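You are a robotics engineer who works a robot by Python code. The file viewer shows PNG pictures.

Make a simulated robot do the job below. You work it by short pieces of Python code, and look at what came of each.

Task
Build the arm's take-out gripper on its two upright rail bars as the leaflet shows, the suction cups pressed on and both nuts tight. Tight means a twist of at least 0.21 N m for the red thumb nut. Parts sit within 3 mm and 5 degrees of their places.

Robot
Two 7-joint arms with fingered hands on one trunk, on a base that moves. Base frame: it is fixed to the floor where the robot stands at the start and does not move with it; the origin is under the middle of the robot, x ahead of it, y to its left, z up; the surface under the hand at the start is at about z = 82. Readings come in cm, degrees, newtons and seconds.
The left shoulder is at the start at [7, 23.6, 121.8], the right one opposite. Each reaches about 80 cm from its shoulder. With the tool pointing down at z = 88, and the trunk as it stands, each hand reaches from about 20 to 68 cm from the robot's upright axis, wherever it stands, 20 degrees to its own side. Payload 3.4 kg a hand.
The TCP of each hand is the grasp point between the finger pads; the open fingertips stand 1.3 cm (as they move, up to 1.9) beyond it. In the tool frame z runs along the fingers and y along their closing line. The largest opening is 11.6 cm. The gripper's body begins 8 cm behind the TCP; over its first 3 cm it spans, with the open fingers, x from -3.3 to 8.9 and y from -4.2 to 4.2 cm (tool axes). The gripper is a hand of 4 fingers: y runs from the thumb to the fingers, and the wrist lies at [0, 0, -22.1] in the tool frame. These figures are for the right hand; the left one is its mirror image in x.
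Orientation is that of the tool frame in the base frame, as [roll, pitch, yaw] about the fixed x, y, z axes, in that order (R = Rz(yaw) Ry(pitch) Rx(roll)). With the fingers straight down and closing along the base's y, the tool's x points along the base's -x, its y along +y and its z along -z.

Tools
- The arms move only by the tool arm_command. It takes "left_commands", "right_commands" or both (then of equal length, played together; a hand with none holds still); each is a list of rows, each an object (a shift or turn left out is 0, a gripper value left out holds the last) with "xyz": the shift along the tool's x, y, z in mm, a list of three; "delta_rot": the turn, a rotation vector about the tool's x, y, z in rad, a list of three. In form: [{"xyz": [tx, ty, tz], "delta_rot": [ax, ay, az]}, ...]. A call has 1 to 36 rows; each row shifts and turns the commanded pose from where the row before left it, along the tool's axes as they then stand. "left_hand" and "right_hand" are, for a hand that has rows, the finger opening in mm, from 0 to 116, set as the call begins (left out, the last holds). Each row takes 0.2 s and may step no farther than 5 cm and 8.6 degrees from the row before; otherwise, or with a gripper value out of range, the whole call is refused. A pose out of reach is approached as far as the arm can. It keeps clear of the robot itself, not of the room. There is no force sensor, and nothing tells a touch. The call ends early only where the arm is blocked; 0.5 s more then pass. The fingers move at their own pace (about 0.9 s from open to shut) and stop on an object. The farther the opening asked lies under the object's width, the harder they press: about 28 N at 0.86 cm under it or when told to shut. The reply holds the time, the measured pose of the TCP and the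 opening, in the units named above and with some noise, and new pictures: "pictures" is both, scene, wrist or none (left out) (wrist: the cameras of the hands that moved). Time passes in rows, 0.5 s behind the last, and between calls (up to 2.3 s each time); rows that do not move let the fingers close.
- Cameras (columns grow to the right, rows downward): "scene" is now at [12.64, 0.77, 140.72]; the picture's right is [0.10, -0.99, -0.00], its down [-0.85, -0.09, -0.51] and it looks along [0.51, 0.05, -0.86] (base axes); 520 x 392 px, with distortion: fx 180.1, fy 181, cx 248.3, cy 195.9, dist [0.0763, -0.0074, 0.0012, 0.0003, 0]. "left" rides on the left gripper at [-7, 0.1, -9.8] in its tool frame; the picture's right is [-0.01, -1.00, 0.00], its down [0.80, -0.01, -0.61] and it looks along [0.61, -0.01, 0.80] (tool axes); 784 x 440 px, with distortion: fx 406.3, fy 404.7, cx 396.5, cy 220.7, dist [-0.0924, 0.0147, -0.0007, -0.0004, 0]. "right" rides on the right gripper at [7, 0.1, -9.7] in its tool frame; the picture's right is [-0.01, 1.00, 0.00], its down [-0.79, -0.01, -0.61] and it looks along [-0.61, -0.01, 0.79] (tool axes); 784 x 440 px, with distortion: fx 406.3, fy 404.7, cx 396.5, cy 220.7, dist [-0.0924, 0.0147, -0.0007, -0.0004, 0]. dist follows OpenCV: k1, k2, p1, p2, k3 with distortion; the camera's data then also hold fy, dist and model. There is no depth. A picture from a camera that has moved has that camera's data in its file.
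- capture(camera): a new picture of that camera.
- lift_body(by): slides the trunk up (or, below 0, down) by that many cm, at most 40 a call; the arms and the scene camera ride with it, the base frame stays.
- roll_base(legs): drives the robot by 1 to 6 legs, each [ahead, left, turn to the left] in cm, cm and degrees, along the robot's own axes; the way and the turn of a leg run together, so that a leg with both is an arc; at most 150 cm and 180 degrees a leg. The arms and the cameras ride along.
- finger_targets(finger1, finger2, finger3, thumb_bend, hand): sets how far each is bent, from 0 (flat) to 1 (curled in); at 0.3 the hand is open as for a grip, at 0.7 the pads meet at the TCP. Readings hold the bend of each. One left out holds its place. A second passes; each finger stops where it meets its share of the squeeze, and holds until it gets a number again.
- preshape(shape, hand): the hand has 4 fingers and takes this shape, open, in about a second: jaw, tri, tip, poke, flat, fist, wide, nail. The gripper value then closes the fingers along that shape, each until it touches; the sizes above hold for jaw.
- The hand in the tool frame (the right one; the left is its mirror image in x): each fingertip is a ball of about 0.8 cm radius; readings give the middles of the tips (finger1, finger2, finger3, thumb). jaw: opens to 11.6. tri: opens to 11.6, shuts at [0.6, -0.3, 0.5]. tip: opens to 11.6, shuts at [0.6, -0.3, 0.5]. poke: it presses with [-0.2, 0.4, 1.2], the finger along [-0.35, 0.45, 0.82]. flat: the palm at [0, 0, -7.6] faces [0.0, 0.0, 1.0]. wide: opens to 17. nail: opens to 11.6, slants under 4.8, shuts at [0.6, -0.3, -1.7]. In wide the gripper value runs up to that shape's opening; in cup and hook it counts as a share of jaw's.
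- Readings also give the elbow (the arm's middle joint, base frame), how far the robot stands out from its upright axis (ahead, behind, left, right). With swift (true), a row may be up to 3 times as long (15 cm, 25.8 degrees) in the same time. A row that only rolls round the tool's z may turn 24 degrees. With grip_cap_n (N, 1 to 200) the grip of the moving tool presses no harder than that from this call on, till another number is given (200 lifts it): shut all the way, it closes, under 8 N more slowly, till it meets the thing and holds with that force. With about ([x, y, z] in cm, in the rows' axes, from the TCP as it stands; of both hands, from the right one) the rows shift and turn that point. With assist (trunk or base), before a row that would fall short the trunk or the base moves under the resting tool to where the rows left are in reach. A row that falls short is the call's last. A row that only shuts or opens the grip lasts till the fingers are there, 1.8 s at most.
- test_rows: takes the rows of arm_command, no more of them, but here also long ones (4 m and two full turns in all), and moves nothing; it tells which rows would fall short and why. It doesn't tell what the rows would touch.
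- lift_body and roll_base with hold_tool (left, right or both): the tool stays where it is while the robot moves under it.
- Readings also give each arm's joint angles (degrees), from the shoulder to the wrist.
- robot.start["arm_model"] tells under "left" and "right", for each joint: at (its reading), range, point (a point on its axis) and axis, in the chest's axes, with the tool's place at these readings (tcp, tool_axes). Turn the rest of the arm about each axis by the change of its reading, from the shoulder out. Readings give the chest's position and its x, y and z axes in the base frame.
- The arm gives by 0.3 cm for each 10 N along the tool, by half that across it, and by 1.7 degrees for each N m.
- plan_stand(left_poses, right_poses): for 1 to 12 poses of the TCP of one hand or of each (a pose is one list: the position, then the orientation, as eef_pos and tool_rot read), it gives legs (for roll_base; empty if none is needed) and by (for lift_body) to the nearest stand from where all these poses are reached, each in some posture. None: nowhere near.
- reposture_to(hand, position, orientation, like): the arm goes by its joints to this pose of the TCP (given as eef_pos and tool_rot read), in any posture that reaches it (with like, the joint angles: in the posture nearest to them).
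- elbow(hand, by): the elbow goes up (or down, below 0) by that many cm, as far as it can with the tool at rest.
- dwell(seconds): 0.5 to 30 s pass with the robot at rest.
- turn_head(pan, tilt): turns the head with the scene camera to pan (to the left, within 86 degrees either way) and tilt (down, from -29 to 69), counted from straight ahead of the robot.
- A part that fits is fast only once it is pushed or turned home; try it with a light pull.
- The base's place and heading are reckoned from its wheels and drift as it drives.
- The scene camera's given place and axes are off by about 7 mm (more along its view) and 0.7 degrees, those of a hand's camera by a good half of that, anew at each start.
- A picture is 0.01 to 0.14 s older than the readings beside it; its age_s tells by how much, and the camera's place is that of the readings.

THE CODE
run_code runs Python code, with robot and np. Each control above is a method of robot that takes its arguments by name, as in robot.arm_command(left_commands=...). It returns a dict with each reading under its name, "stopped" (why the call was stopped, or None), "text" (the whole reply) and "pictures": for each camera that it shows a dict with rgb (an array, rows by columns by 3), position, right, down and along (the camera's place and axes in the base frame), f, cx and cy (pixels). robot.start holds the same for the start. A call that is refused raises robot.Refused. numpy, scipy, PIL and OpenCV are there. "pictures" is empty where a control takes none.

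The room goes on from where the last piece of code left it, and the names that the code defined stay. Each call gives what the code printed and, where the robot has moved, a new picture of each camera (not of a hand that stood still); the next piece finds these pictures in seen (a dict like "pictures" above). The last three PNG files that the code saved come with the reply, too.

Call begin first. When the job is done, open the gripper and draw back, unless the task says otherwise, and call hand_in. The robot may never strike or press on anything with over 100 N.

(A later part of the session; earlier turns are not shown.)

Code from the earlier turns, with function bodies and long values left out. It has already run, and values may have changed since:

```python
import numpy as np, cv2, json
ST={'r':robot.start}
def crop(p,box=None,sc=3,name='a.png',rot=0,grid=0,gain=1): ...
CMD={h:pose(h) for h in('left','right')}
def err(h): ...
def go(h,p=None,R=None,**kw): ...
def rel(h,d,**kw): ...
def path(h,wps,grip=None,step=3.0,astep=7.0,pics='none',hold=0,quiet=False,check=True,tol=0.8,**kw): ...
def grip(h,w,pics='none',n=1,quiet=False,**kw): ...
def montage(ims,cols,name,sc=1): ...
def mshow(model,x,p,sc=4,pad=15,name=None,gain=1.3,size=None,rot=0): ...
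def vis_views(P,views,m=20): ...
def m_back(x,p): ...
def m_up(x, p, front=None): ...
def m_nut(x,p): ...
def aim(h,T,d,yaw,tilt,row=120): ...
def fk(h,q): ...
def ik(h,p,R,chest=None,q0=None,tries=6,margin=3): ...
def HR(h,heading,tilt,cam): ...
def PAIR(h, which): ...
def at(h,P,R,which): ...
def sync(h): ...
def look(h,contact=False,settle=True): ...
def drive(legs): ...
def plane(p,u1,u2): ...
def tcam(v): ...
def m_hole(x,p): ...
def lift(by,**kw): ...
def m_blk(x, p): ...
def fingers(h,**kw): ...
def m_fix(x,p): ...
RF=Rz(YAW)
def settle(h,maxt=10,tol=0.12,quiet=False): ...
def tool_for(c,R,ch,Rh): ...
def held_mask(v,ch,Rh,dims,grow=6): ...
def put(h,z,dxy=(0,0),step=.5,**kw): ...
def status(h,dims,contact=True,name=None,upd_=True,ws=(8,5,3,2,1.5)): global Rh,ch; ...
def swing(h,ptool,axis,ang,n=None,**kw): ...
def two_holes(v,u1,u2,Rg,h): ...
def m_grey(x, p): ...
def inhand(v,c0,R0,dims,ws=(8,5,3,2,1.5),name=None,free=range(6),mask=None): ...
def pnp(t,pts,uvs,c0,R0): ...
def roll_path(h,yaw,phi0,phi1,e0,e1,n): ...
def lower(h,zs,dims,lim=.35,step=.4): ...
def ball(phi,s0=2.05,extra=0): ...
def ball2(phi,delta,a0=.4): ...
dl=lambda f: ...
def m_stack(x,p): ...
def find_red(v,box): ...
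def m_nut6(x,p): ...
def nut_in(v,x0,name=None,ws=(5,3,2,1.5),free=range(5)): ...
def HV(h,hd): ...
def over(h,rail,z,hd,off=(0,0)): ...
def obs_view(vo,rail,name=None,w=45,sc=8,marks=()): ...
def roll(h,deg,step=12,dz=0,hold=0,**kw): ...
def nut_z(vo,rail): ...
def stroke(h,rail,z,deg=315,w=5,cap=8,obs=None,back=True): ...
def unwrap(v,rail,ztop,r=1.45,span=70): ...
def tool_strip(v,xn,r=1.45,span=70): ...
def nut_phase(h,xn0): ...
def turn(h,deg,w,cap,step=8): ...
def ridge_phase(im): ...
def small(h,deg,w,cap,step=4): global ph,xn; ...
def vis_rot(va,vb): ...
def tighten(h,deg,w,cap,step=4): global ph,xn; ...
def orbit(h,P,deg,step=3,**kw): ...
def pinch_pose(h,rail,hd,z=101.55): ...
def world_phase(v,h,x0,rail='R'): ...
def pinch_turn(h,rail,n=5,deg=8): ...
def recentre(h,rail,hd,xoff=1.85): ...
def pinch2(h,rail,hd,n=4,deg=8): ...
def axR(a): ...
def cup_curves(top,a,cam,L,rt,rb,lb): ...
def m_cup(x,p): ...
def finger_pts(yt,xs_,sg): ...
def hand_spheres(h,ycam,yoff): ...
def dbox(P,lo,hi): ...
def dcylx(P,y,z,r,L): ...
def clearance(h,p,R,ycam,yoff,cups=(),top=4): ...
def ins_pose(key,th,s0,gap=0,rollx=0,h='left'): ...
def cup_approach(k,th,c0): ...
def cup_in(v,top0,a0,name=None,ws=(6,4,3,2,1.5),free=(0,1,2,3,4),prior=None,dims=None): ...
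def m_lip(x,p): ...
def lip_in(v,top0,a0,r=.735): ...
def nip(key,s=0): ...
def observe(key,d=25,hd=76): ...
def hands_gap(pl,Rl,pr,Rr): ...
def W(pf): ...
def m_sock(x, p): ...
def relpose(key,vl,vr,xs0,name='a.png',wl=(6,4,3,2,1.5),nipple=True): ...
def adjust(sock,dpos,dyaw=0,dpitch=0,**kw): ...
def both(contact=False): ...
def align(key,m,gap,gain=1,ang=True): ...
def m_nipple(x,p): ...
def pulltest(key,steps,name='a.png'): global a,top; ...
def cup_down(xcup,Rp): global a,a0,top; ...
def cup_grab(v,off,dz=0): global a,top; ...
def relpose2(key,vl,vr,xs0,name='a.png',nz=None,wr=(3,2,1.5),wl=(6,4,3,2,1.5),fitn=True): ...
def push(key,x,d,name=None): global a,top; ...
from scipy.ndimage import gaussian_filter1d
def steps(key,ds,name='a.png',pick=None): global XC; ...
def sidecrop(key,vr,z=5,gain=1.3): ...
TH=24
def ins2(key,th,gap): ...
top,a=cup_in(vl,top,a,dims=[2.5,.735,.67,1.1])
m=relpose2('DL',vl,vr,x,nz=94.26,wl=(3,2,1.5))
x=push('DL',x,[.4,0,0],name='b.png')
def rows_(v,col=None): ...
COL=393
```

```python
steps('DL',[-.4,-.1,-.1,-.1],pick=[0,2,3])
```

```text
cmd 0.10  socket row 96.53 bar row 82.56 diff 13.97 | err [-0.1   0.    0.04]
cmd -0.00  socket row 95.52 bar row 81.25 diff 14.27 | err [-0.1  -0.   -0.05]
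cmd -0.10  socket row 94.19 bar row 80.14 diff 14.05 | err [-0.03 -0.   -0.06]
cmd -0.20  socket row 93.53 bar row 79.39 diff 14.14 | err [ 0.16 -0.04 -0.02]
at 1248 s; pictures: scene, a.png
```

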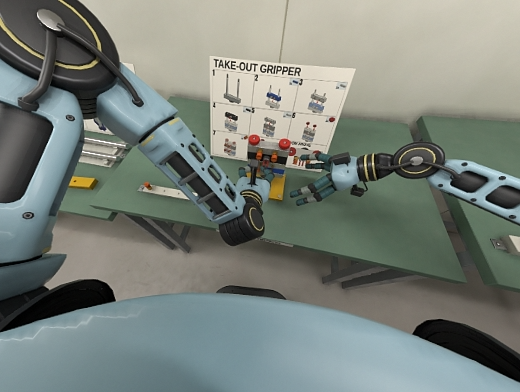

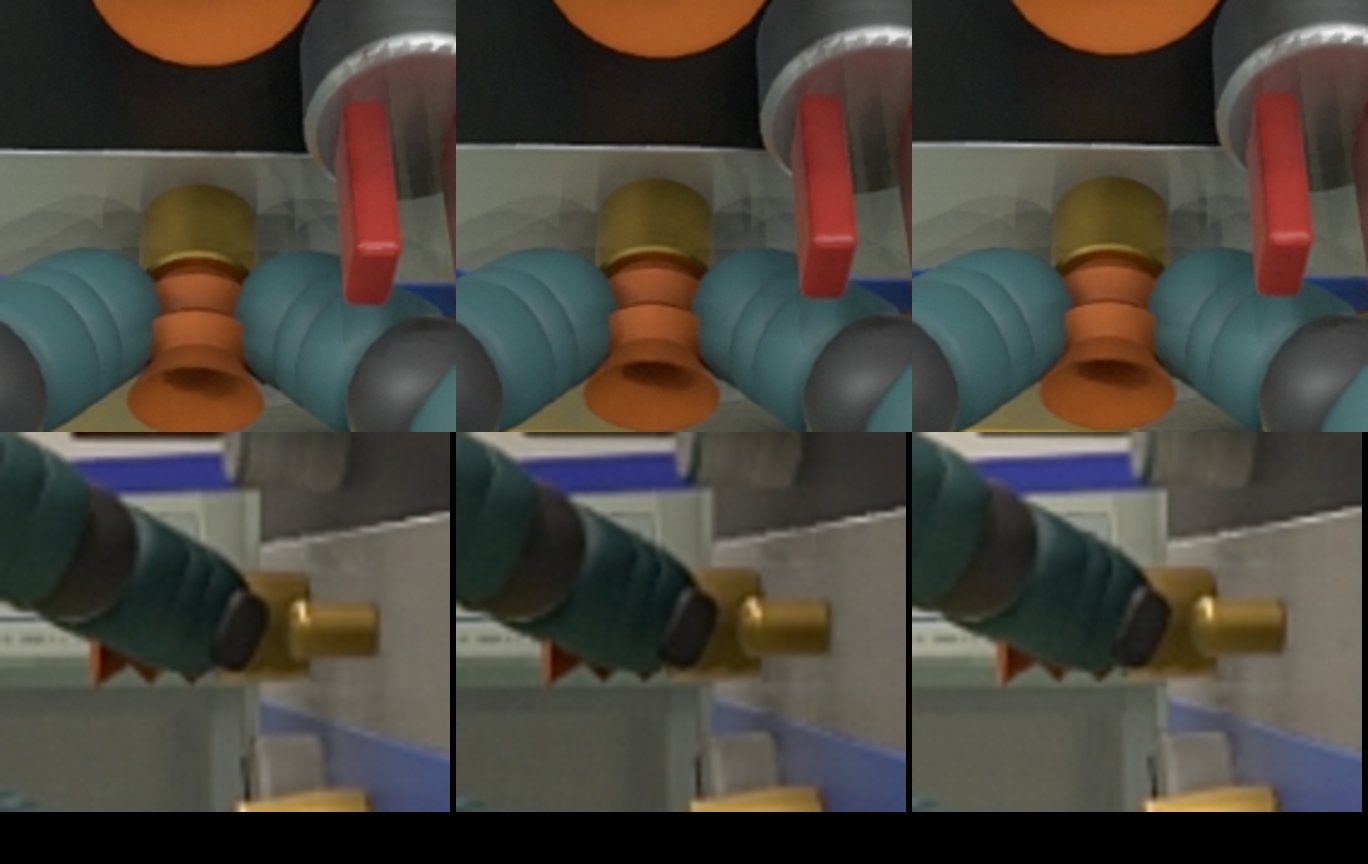

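```python
steps('DL',[.6,-.35],name='b.png')
p,R=CMD['left']
for dy in (0,.15,.25):
    print(dy,[clearance('left',p+RF@[0,dy,0],R,w,w,cups=('UL','UR','DL'))[:3] for w in (1.9,2.2)])
grip('left',23);rel('left',RF@np.array([0,.2,0]),quiet=True,check=False,step=.2);settle('left',quiet=True);print(ST['r']['left_fingertips'])
steps('DL',[0])
```

```text
cmd 0.40  socket row 98.09 bar row 83.89 diff 14.20 | err [-0.35  0.04  0.03]
cmd 0.05  socket row 95.89 bar row 81.82 diff 14.07 | err [-0.13  0.04  0.01]
0 [[(0.11, 'DL'), (0.41, 'jaws'), (0.48, 'stack')], [(0.41, 'DL'), (0.48, 'stack'), (0.51, 'jaws')]]
0.15 [[(0.26, 'DL'), (0.36, 'jaws'), (0.48, 'stack')], [(0.45, 'jaws'), (0.48, 'stack'), (0.56, 'DL')]]
0.25 [[(0.32, 'jaws'), (0.36, 'DL'), (0.48, 'stack')], [(0.42, 'jaws'), (0.48, 'stack'), (0.59, 'nipper')]]
left w 2.37 bend [0.6, 0.62, 0.63, 0.62] tips [[-1.9, 2.28, 0.41], [1.86, 1.87, 0.46], [1.93, -1.85, 0.5], [-1.83, -1.9, 0.54]] err [-0.13 -0.14 -0.03] [ 0.02  0.12 -0.04]
[[-1.95, 2.02, 0.51], [1.86, 1.87, 0.46], [1.93, -1.85, 0.5], [-1.83, -1.9, 0.54]]
cmd 0.05  socket row 94.59 bar row 80.15 diff 14.44 | err [-0.16 -0.17 -0.11]
at 1255 s; pictures: scene, left, b.png, a.png
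```

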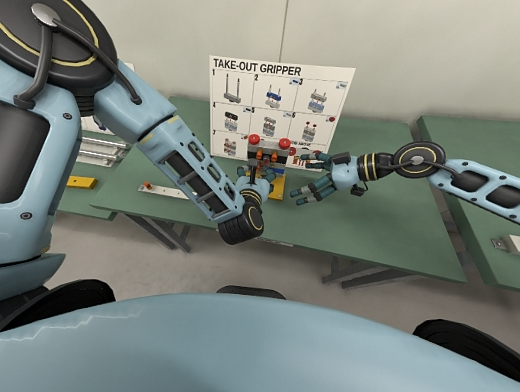

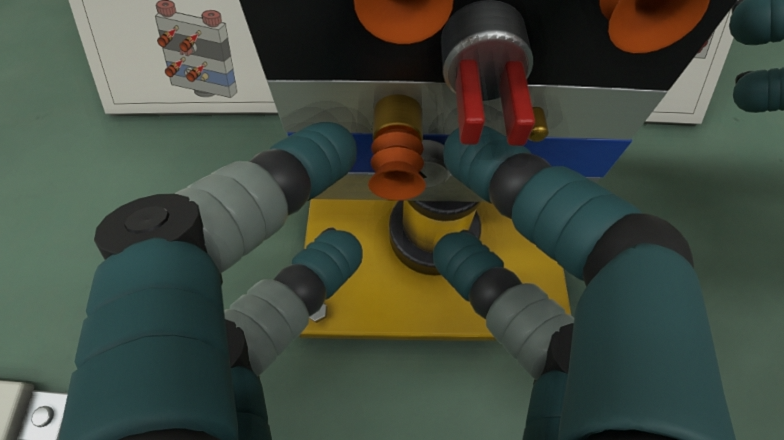

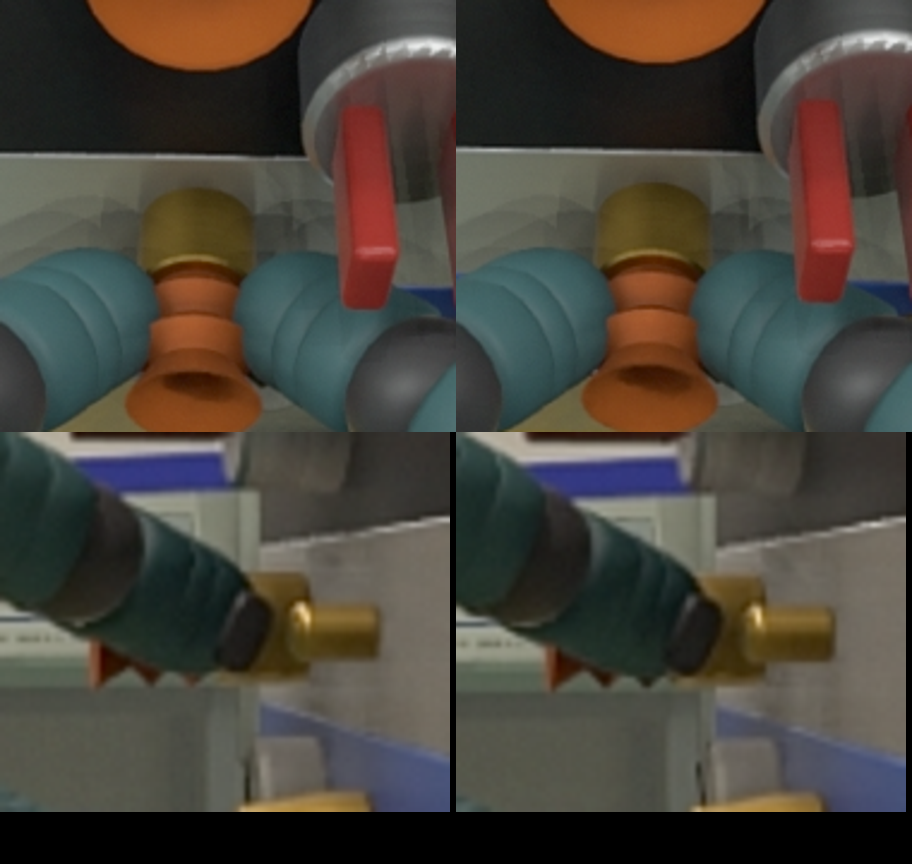

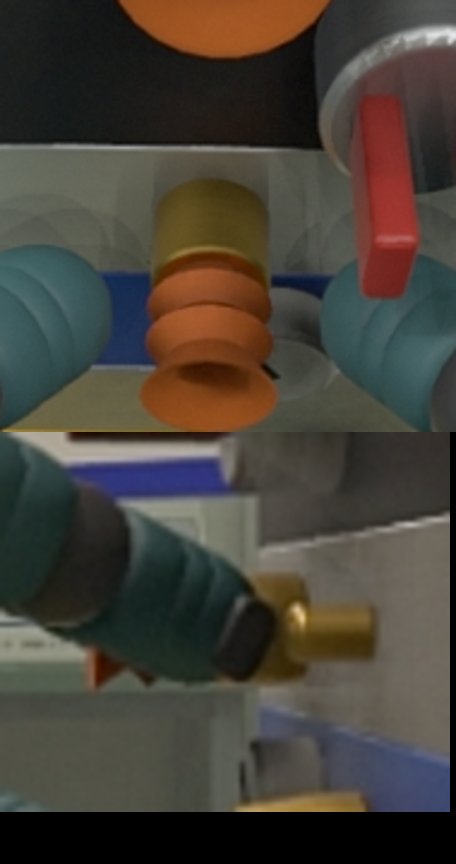

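```python
rel('left',RF@np.array([-2.0,0,0]),step=.4,quiet=True);print(RF.T@err('left')[0])
rel('left',RF@np.array([-3.3,0,0]),step=1,quiet=True)
vl,vr=both()
montage([crop(vl,(270,0,560,170),2.8,None,gain=1.3),sidecrop('DL',vr,7)],2,'a.png')
path('left',[ins_pose('UL',39,1.6,6.5),([30,12,101],HR('left',20,45,'far')),([31,20,98],HR('left',-96,40,'near')),([33,33,95],HR('left',-100,25,'near'))],quiet=True)
pr,Rr=observe('DR');go('right',pr,Rr,quiet=True)
v,xcup,Rp=cup_approach(1,TH,np.array([33.63,36.9]));print(xcup)
mshow(m_cup,xcup,v,size=500,name='b.png',pad=25)
```

```text
[-0.1  -0.   -0.02]
fit [33.77 37.22 85.51  0.    0.    2.55  0.73  0.68  1.12] n 38 med 0.27
[33.77 37.22 85.51  0.    0.    2.55  0.73  0.68  1.12]
at 1267 s; pictures: scene, right, left, a.png, b.png
```

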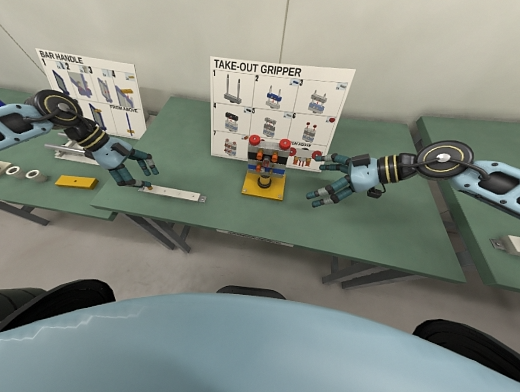

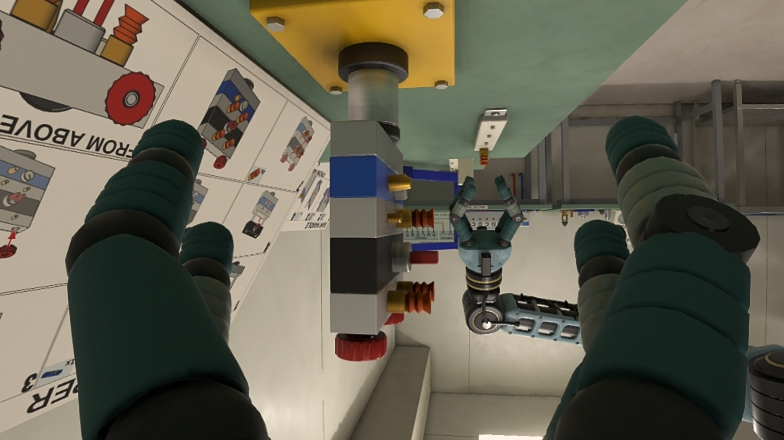

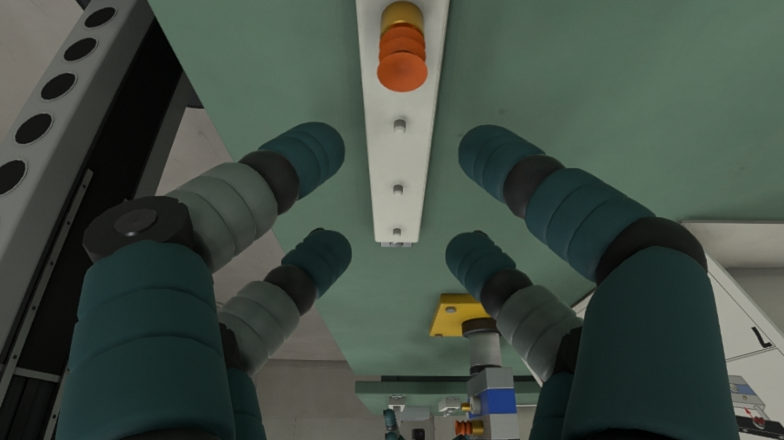

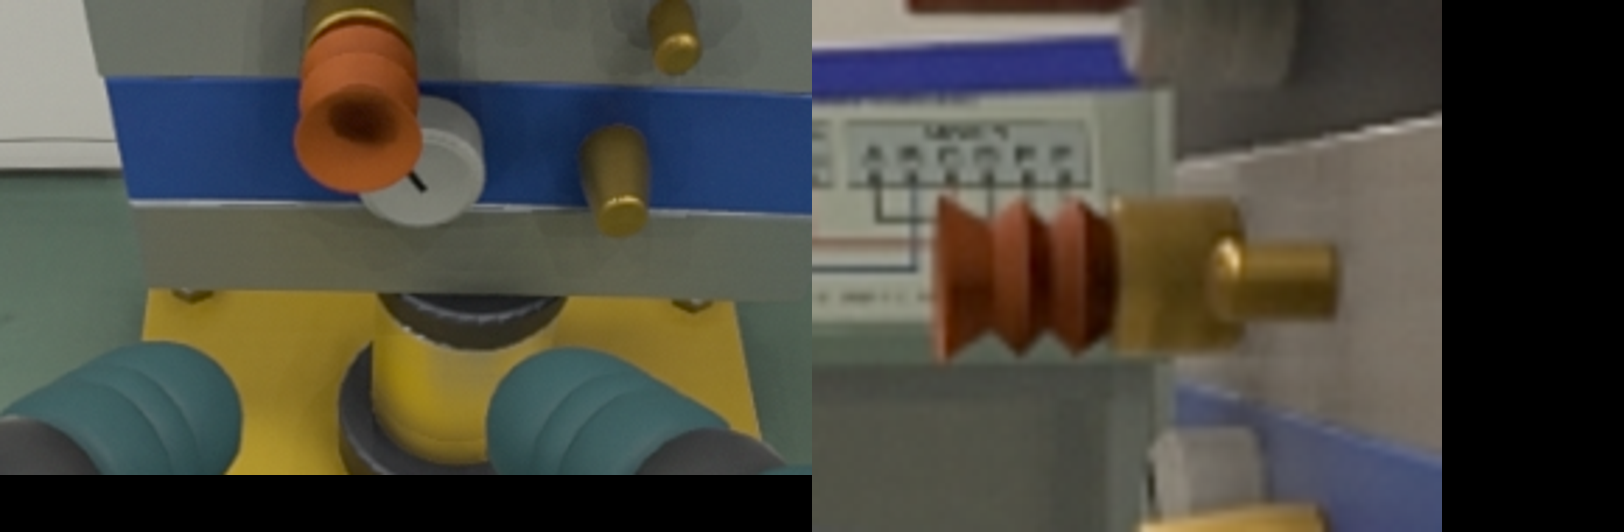

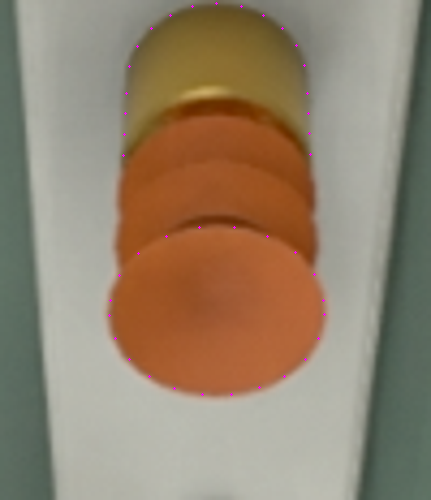

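```python
xc2=xcup.copy();xc2[:2]+=[-.03,.15]
v,top,off=cup_down(xc2,Rp)
print(err('left'),ST['r']['left_fingertips'])
```

```text
lip [-1.47  0.02 -0.35] s0 1.6 off [0.04 0.02 0.02] world [-0.03 -0.05 -0.  ]
(array([-0.04, -0.01,  0.05]), array([-0.09,  0.02,  0.08])) [[-1.89, 2.28, 0.54], [1.9, 2.32, 0.46], [1.92, -2.31, 0.48], [-1.95, -2.27, 0.47]]
at 1270 s; pictures: scene, left
```

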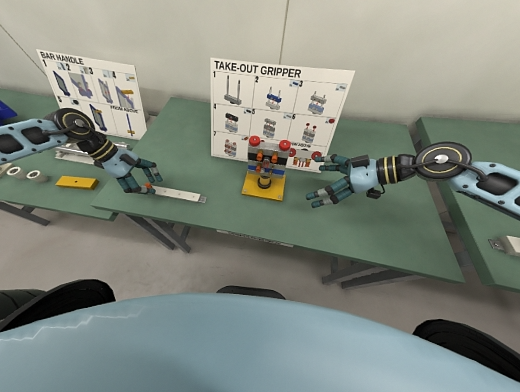

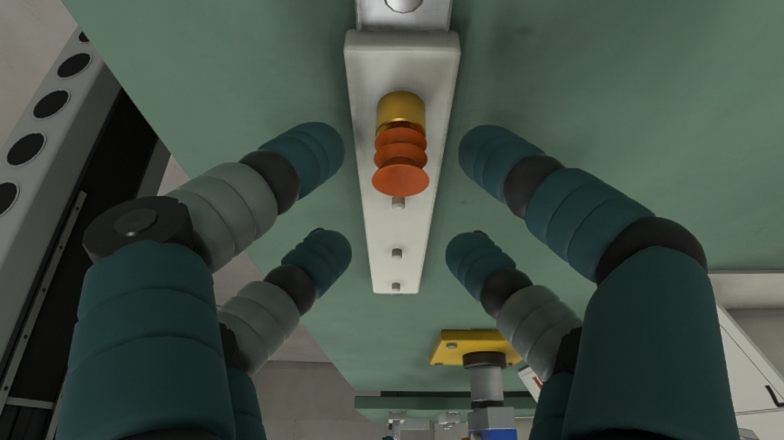

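```python
off2=v['tR'].T@np.array([-.02,.02,0])
v=cup_grab(v,off2,.03)
```

```text
[[-1.94, 1.24, 0.45], [1.92, 0.5, 0.26], [1.85, -0.47, 0.24], [-1.87, -1.06, 0.41]] (array([-0.02, -0.01,  0.05]), array([-0.09,  0.02,  0.08]))
cup top [-1.47  0.11 -0.47] axis [ 0.42  0.01 -0.91] theta 24.6 side 0.7 s0 1.49 axis off pinch [-0.01  0.1  -0.  ]
cup top [-1.47  0.1  -0.47] axis [ 0.41  0.01 -0.91] theta 24.3 side 0.4 s0 1.48 axis off pinch [-0.01  0.09 -0.  ]
at 1280 s; pictures: scene, left, a.png
```

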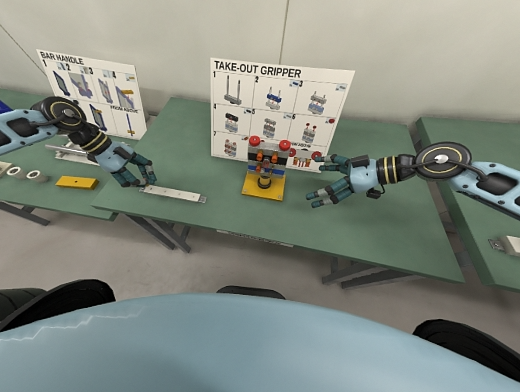

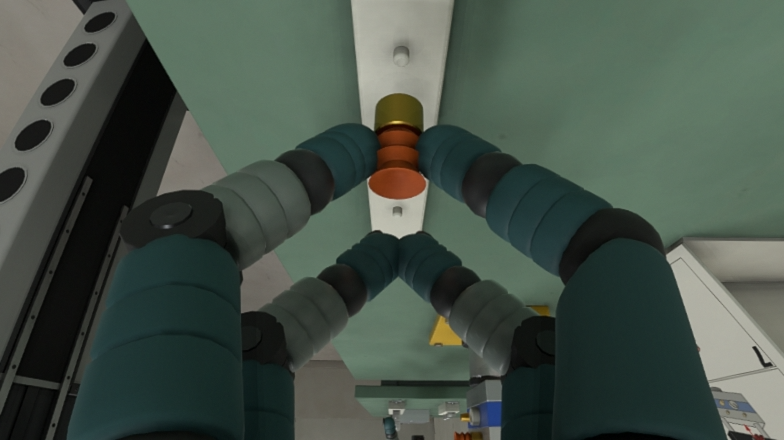

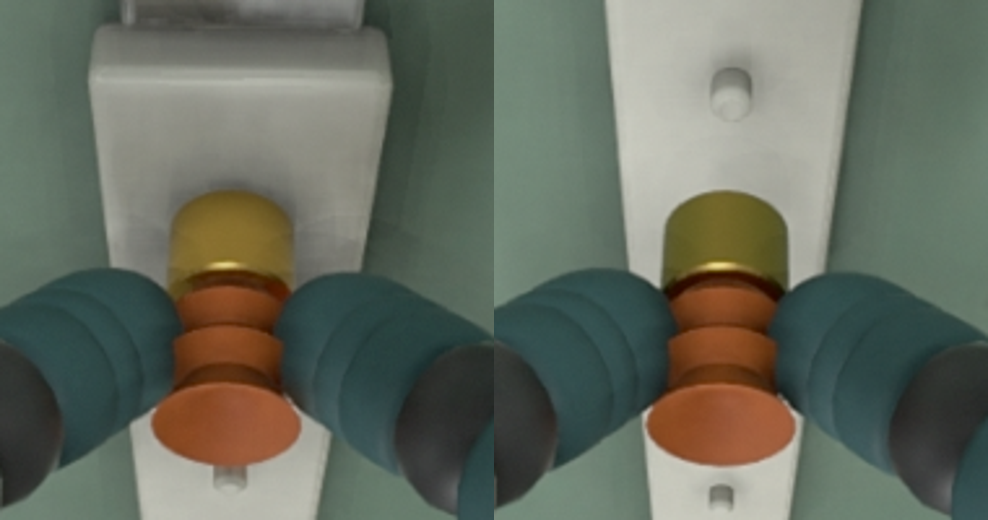

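```python
rel('left',[0,0,4],quiet=True)
p1,R1=ins2('DR',24.3,3.2)
w1=[([31,20,98],HR('left',-96,40,'near')),([30,12,101],HR('left',20,45,'far')),ins_pose('UL',39,1.6,6.0),ins2('DL',25,5.5),ins2('DR',24.3,5.0),(p1+[0,0,.3],R1)]
path('left',w1,quiet=True)
vl,vr=both()
top,a=cup_in(vl,top,a,dims=[2.5,.735,.67,1.1])
m=relpose2('DR',vl,vr,[-4.38,-2,94.2,0,0,.67,.735,2.5],wr=(4,3,2,1.5),nz=94.27);print(RF.T@err('left')[0])
```

```text
cup top [-1.38  0.01 -0.42] axis [ 0.43 -0.03 -0.9 ] theta 25.5 side -1.9 s0 1.5 axis off pinch [0.07 0.04 0.03]
left view : nipple [-2.17 -1.99 94.27] socket [-4.46 -2.06 94.46] yaw 2.0 pitch -1.5  dy -0.071
right view: nipple [-2.17 -2.   94.23] socket [-4.32 -2.   94.25] pitch 0.1  dz 0.018 gap 2.15
[ 0.06 -0.17 -0.03]
at 1289 s; pictures: scene, left, a.png
```

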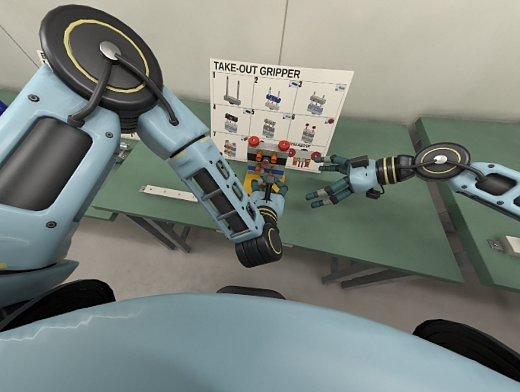

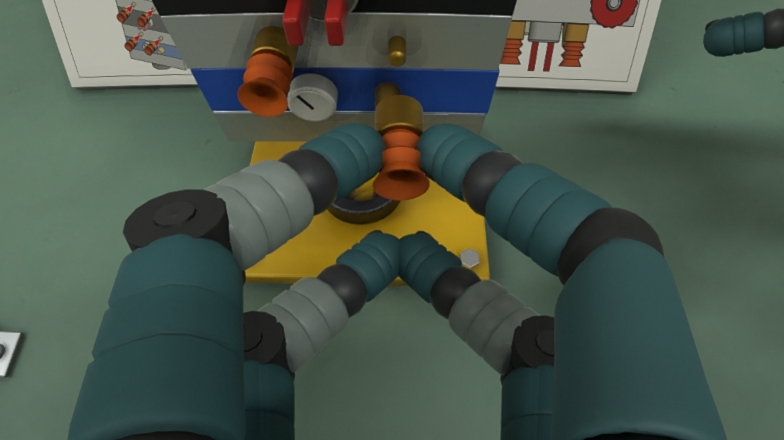

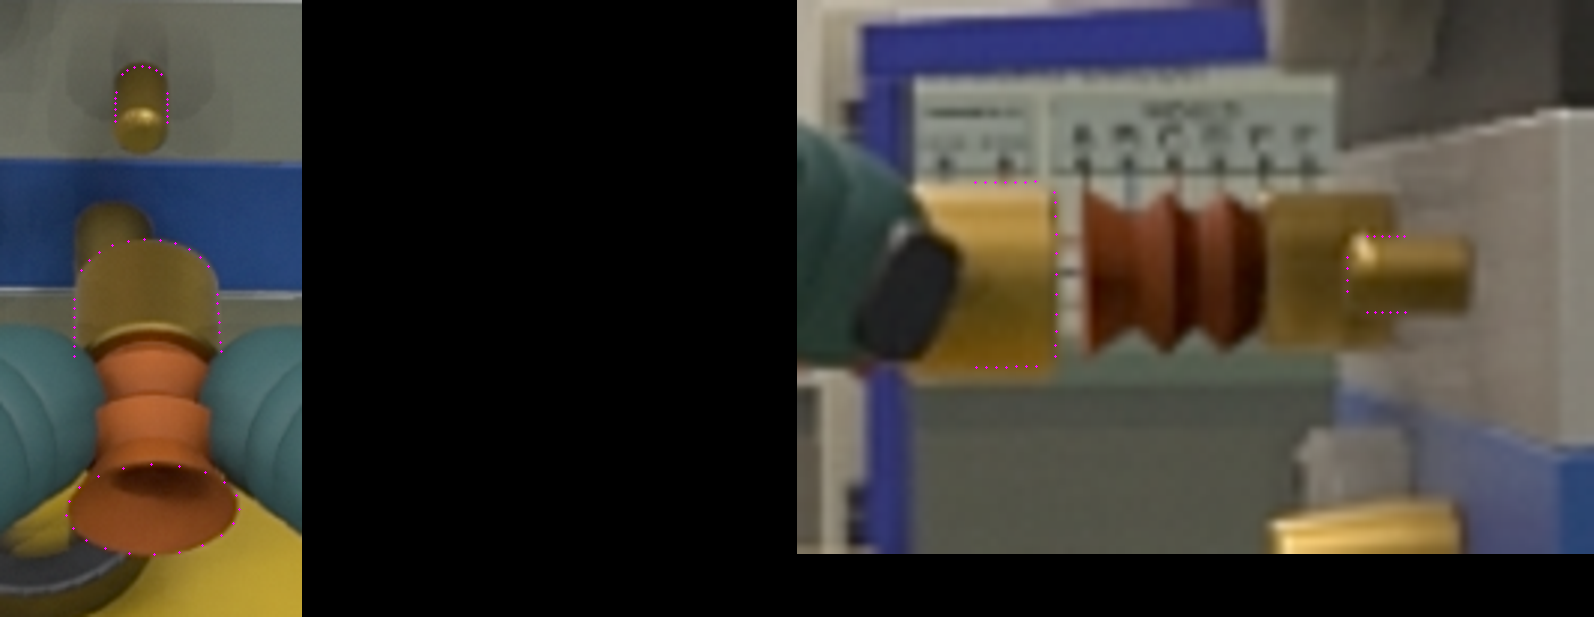

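```python
nl,nr,sl,sr=m;sr[2]-=.04;sl[3]=1.2;sl[4]=sr[4]=0
x=align('DR',(nl,nr,sl,sr),0.6,gain=.7);x[2]=94.25;x[3:5]=0
vl,vr=both()
m=relpose2('DR',vl,vr,x,nz=94.24,wl=(4,3,2,1.5));print(RF.T@err('left')[0])
```

```text
left view : nipple [-2.17 -2.02 94.24] socket [-3.07 -1.96 94.56] yaw 1.2 pitch 1.6  dy 0.056
right view: nipple [-2.17 -2.   94.23] socket [-2.94 -2.01 94.27] pitch 0.6  dz 0.045 gap 0.77
[-0.15 -0.03 -0.06]
at 1291 s; pictures: scene, left, a.png
```

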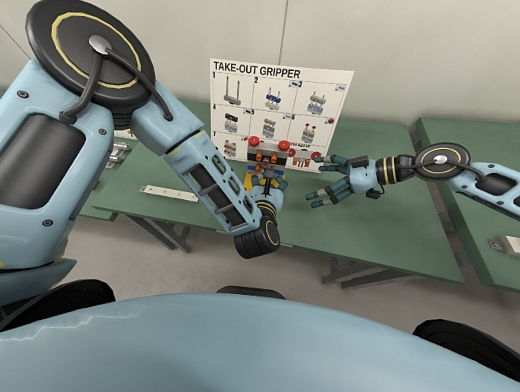

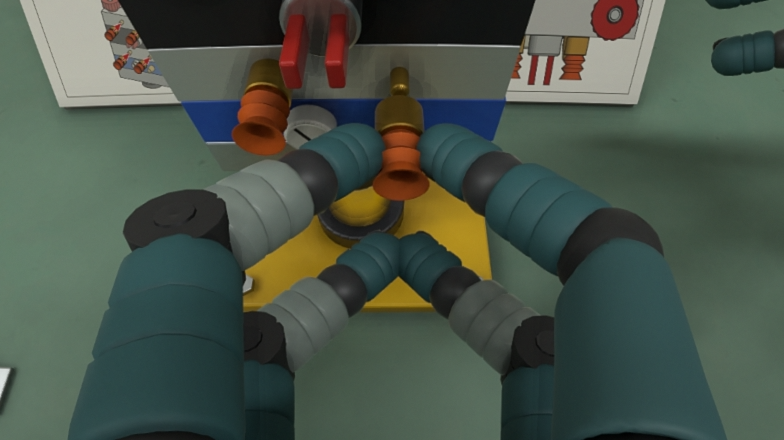

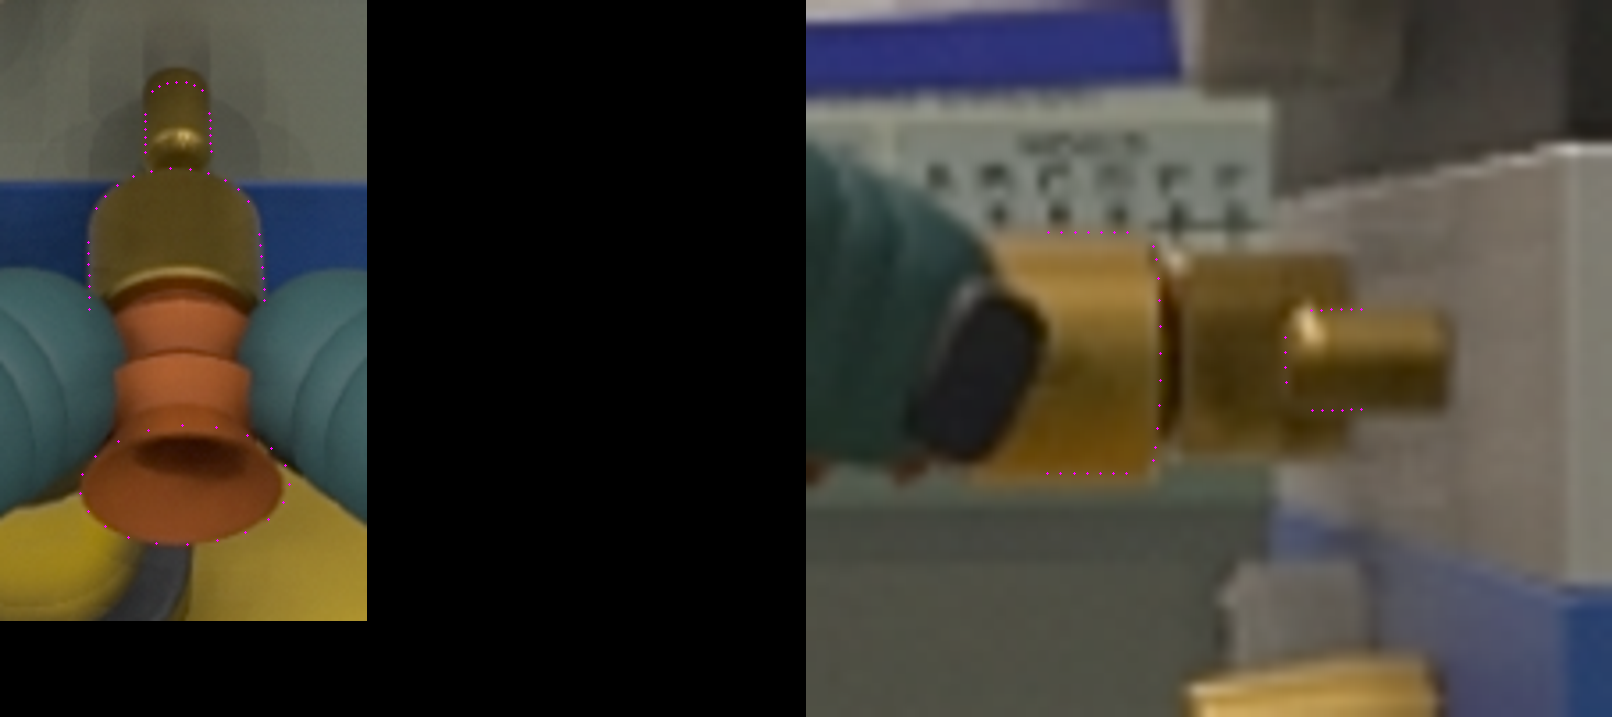

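```python
x=np.array(m[3]);x=push('DR',x,[.6,-.03,0],name='b.png')
```

```text
socket end 1.00 from face, z 94.26 pitch -0.6 | hand err [ 0.04  0.03 -0.05] | cup top [-1.46  0.02 -0.5 ] axis [ 0.38 -0.02 -0.92] theta 22.6 side -1.4 s0 1.46 axis off pinch [0.02 0.04 0.01]
at 1293 s; pictures: scene, left, b.png
```

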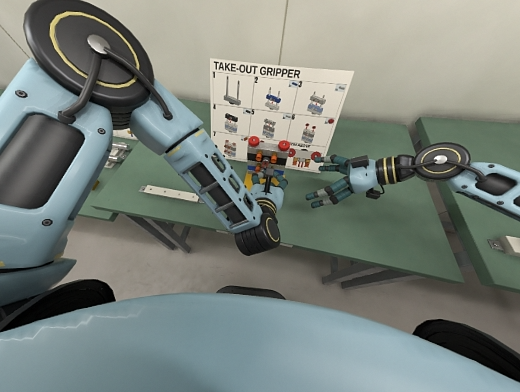

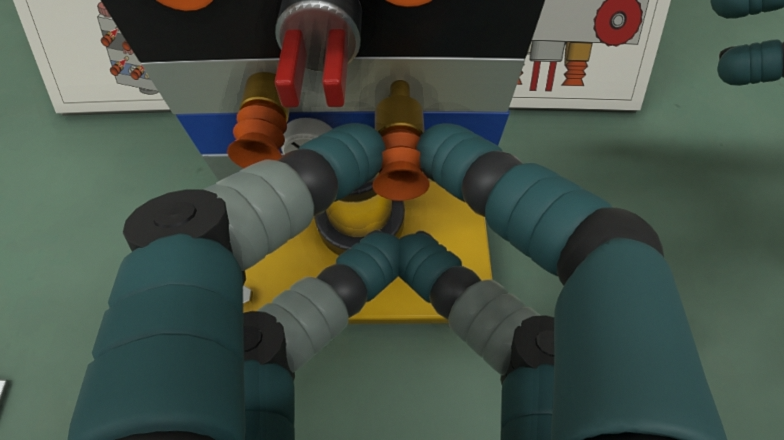

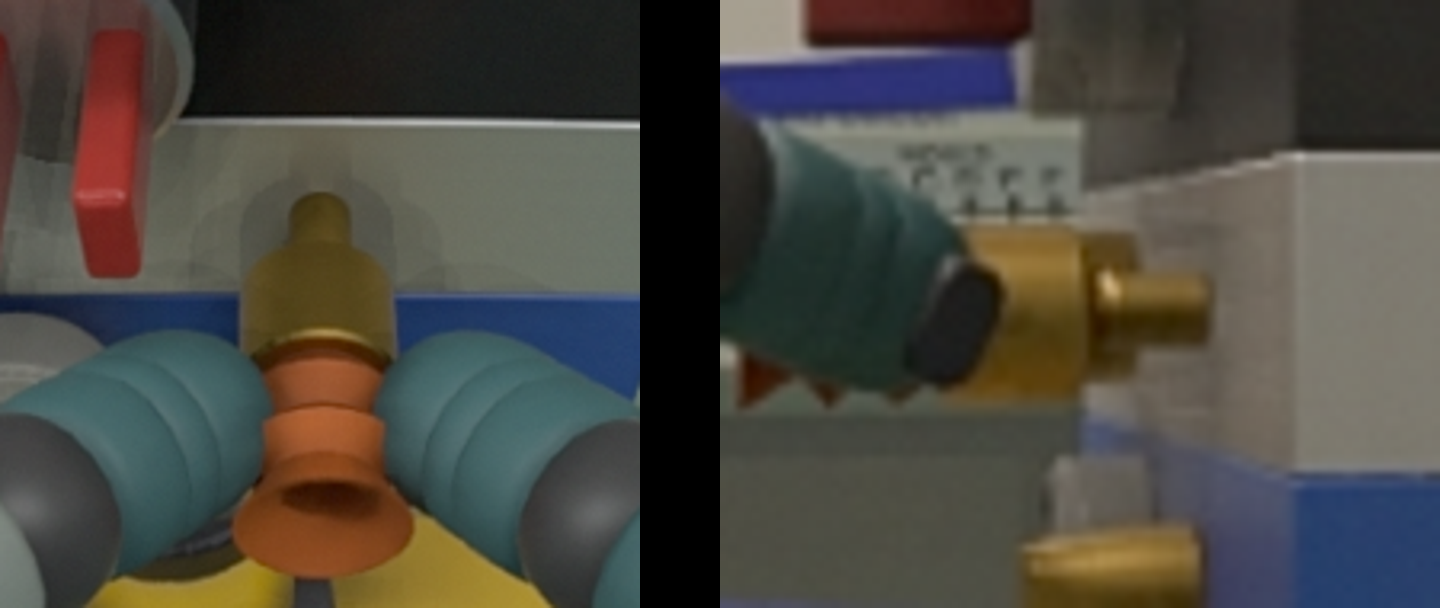

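```python
x=push('DR',x,[.45,-.02,.02],name='a.png')
x=push('DR',x,[.35,0,0],name='b.png')
```

```text
socket end 0.60 from face, z 94.22 pitch 0.5 | hand err [-0.01  0.04 -0.09] | cup top [-1.48  0.04 -0.53] axis [ 0.38 -0.02 -0.92] theta 22.3 side -1.0 s0 1.44 axis off pinch [ 0.    0.06 -0.  ]
socket end 0.30 from face, z 94.23 pitch 2.5 | hand err [-0.1  -0.01 -0.09] | cup top [-1.45  0.04 -0.5 ] axis [ 0.36 -0.01 -0.93] theta 21.4 side -0.8 s0 1.45 axis off pinch [0.05 0.05 0.02]
at 1296 s; pictures: scene, left, a.png, b.png
```

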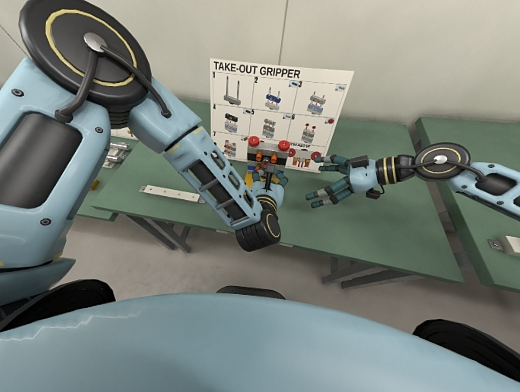

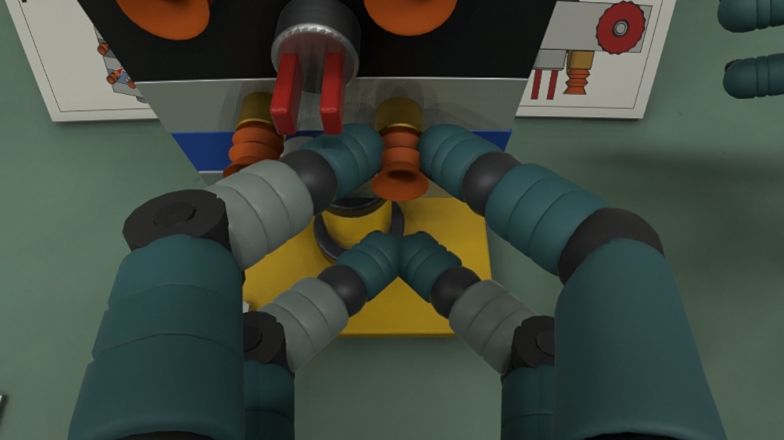

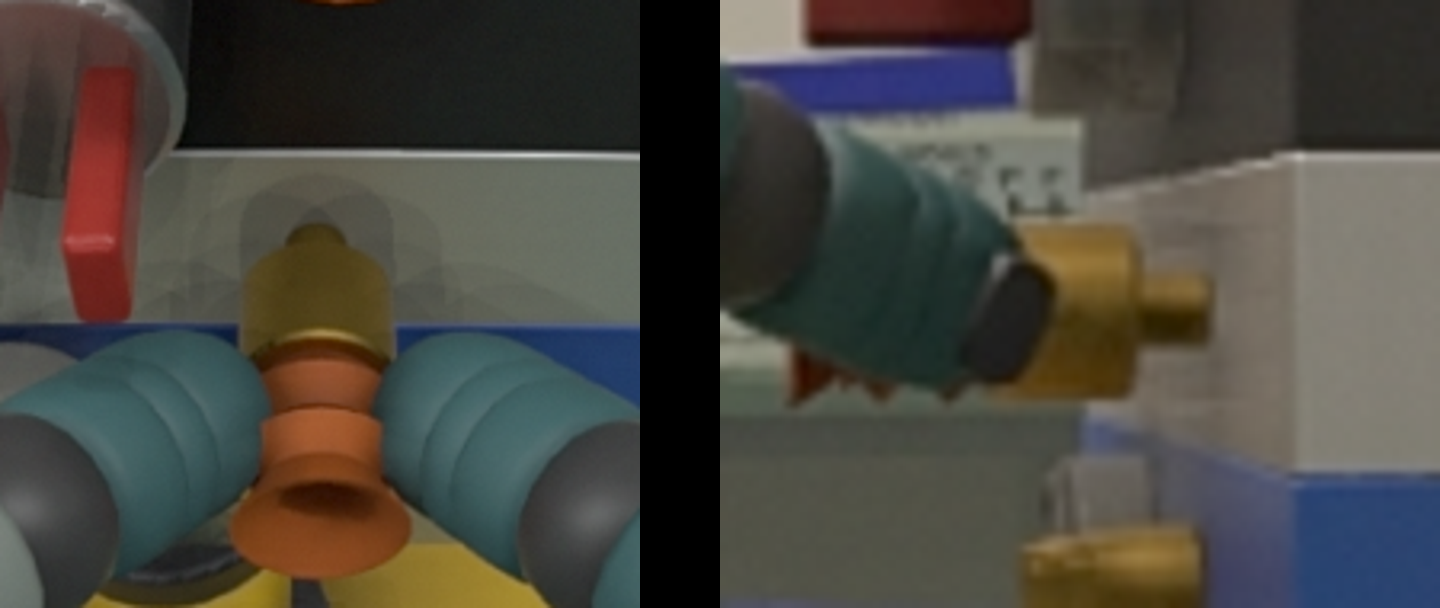

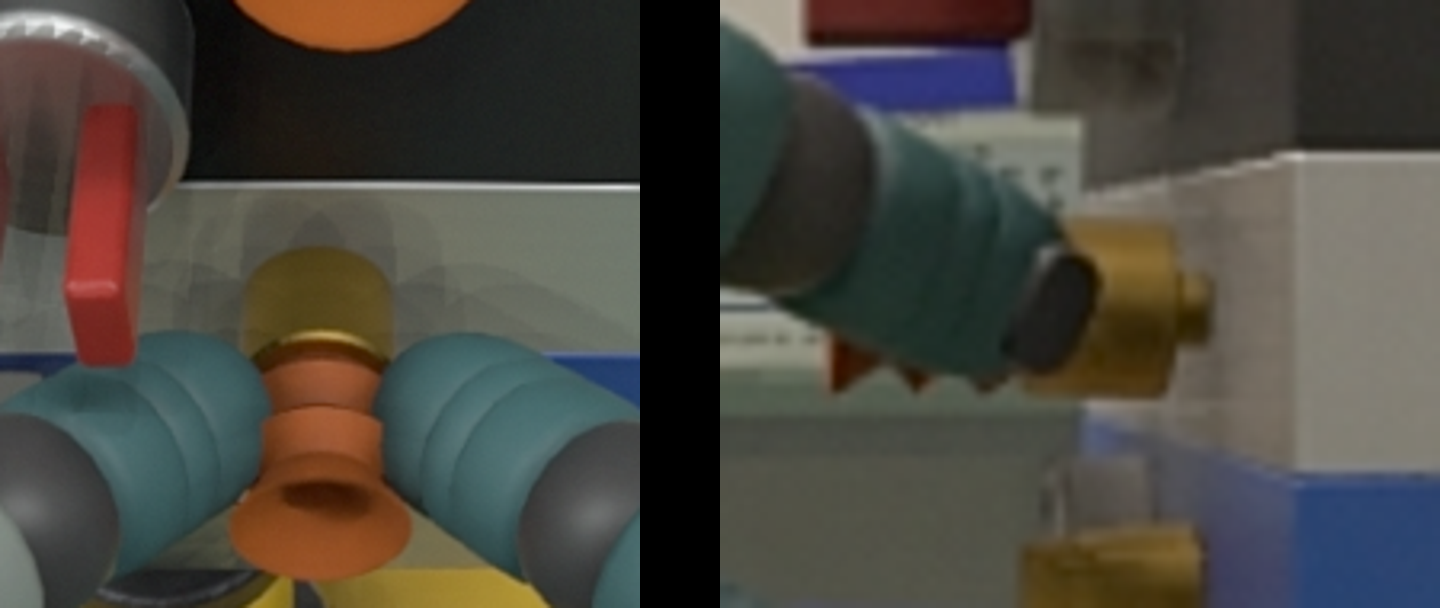

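```python
COL=399;XC=-.3
steps('DR',[[.15,0,-.07],.15,.15,.2,.15],pick=[1,2,4])
```

```text
cmd -0.15  socket row 94.41 bar row 75.74 diff 18.67 | err [-0.13 -0.   -0.14]
cmd 0.00  socket row 95.54 bar row 80.98 diff 14.56 | err [-0.06  0.02  0.06]
cmd 0.15  socket row 96.11 bar row 81.85 diff 14.26 | err [-0.2   0.02  0.08]
cmd 0.35  socket row 98.02 bar row 83.87 diff 14.16 | err [-0.37 -0.06 -0.01]
cmd 0.50  socket row 99.08 bar row 84.94 diff 14.14 | err [-0.47 -0.03  0.02]
at 1302 s; pictures: scene, left, a.png
```

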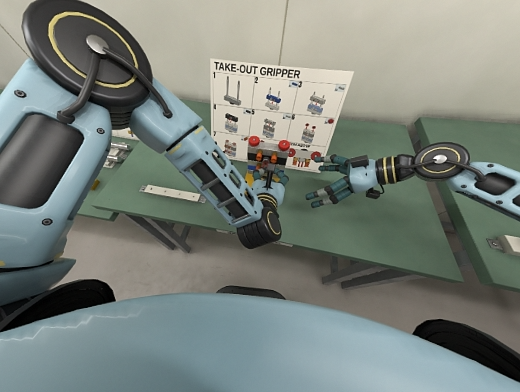

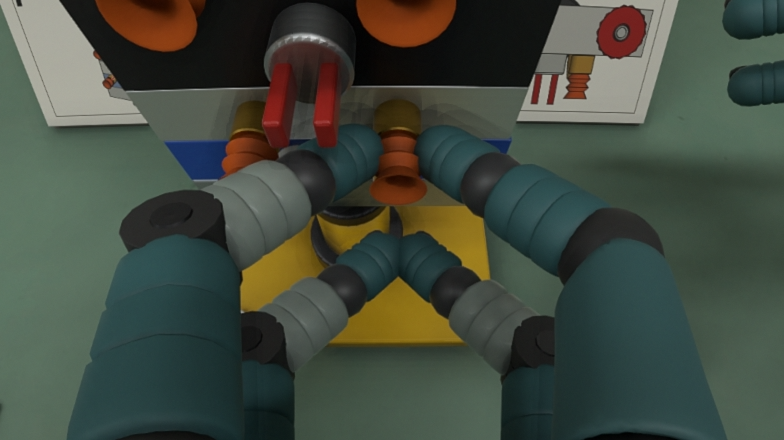

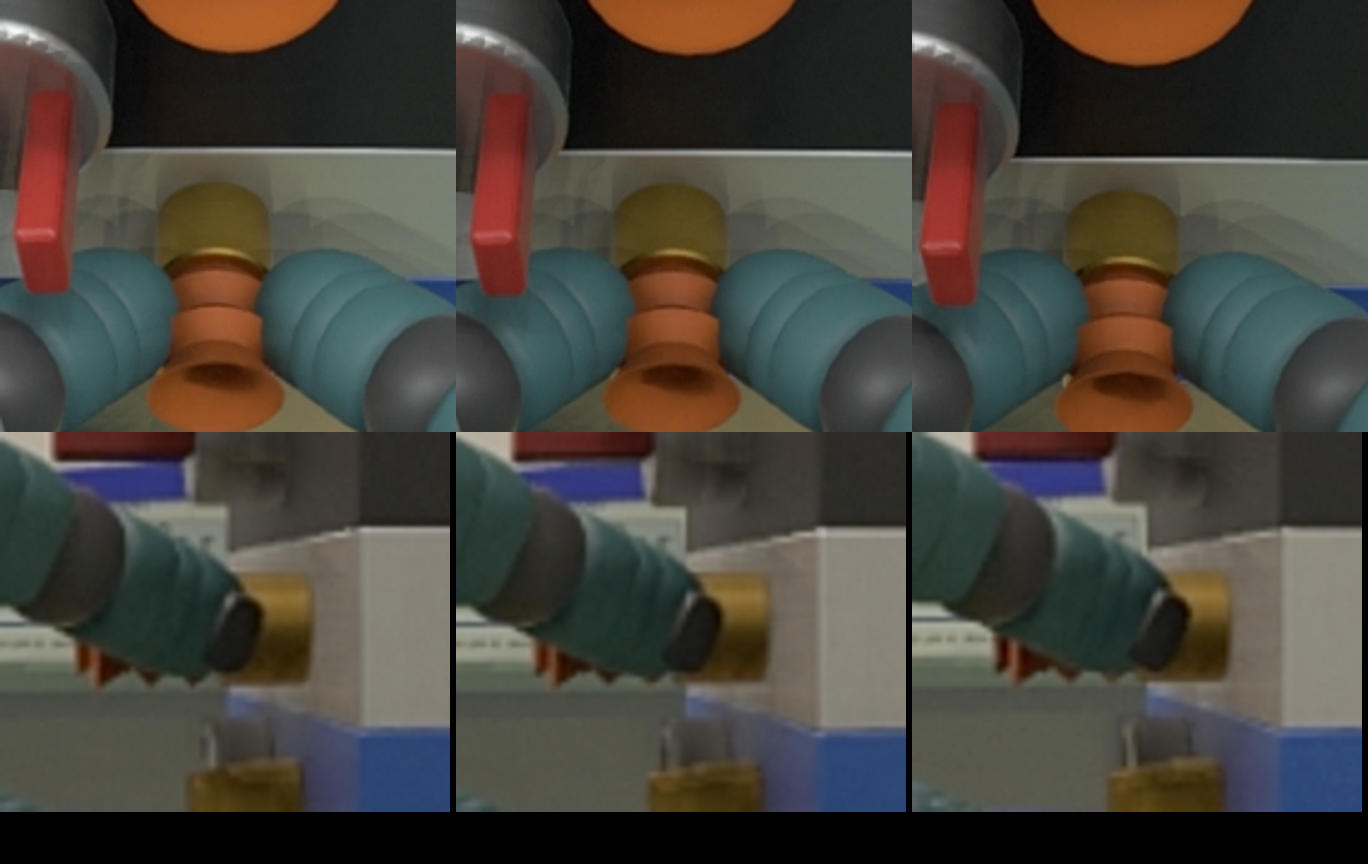

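```python
steps('DR',[-.4,-.1,-.1,-.1],pick=[0,2,3])
```

```text
cmd 0.10  socket row 97.42 bar row 83.67 diff 13.75 | err [-0.18  0.04  0.01]
cmd -0.00  socket row 96.67 bar row 82.71 diff 13.96 | err [-0.1   0.04 -0.01]
cmd -0.10  socket row 96.62 bar row 82.67 diff 13.95 | err [-0.02  0.04  0.01]
cmd -0.20  socket row 95.04 bar row 80.91 diff 14.13 | err [ 0.05 -0.01 -0.03]
at 1306 s; pictures: scene, a.png
```

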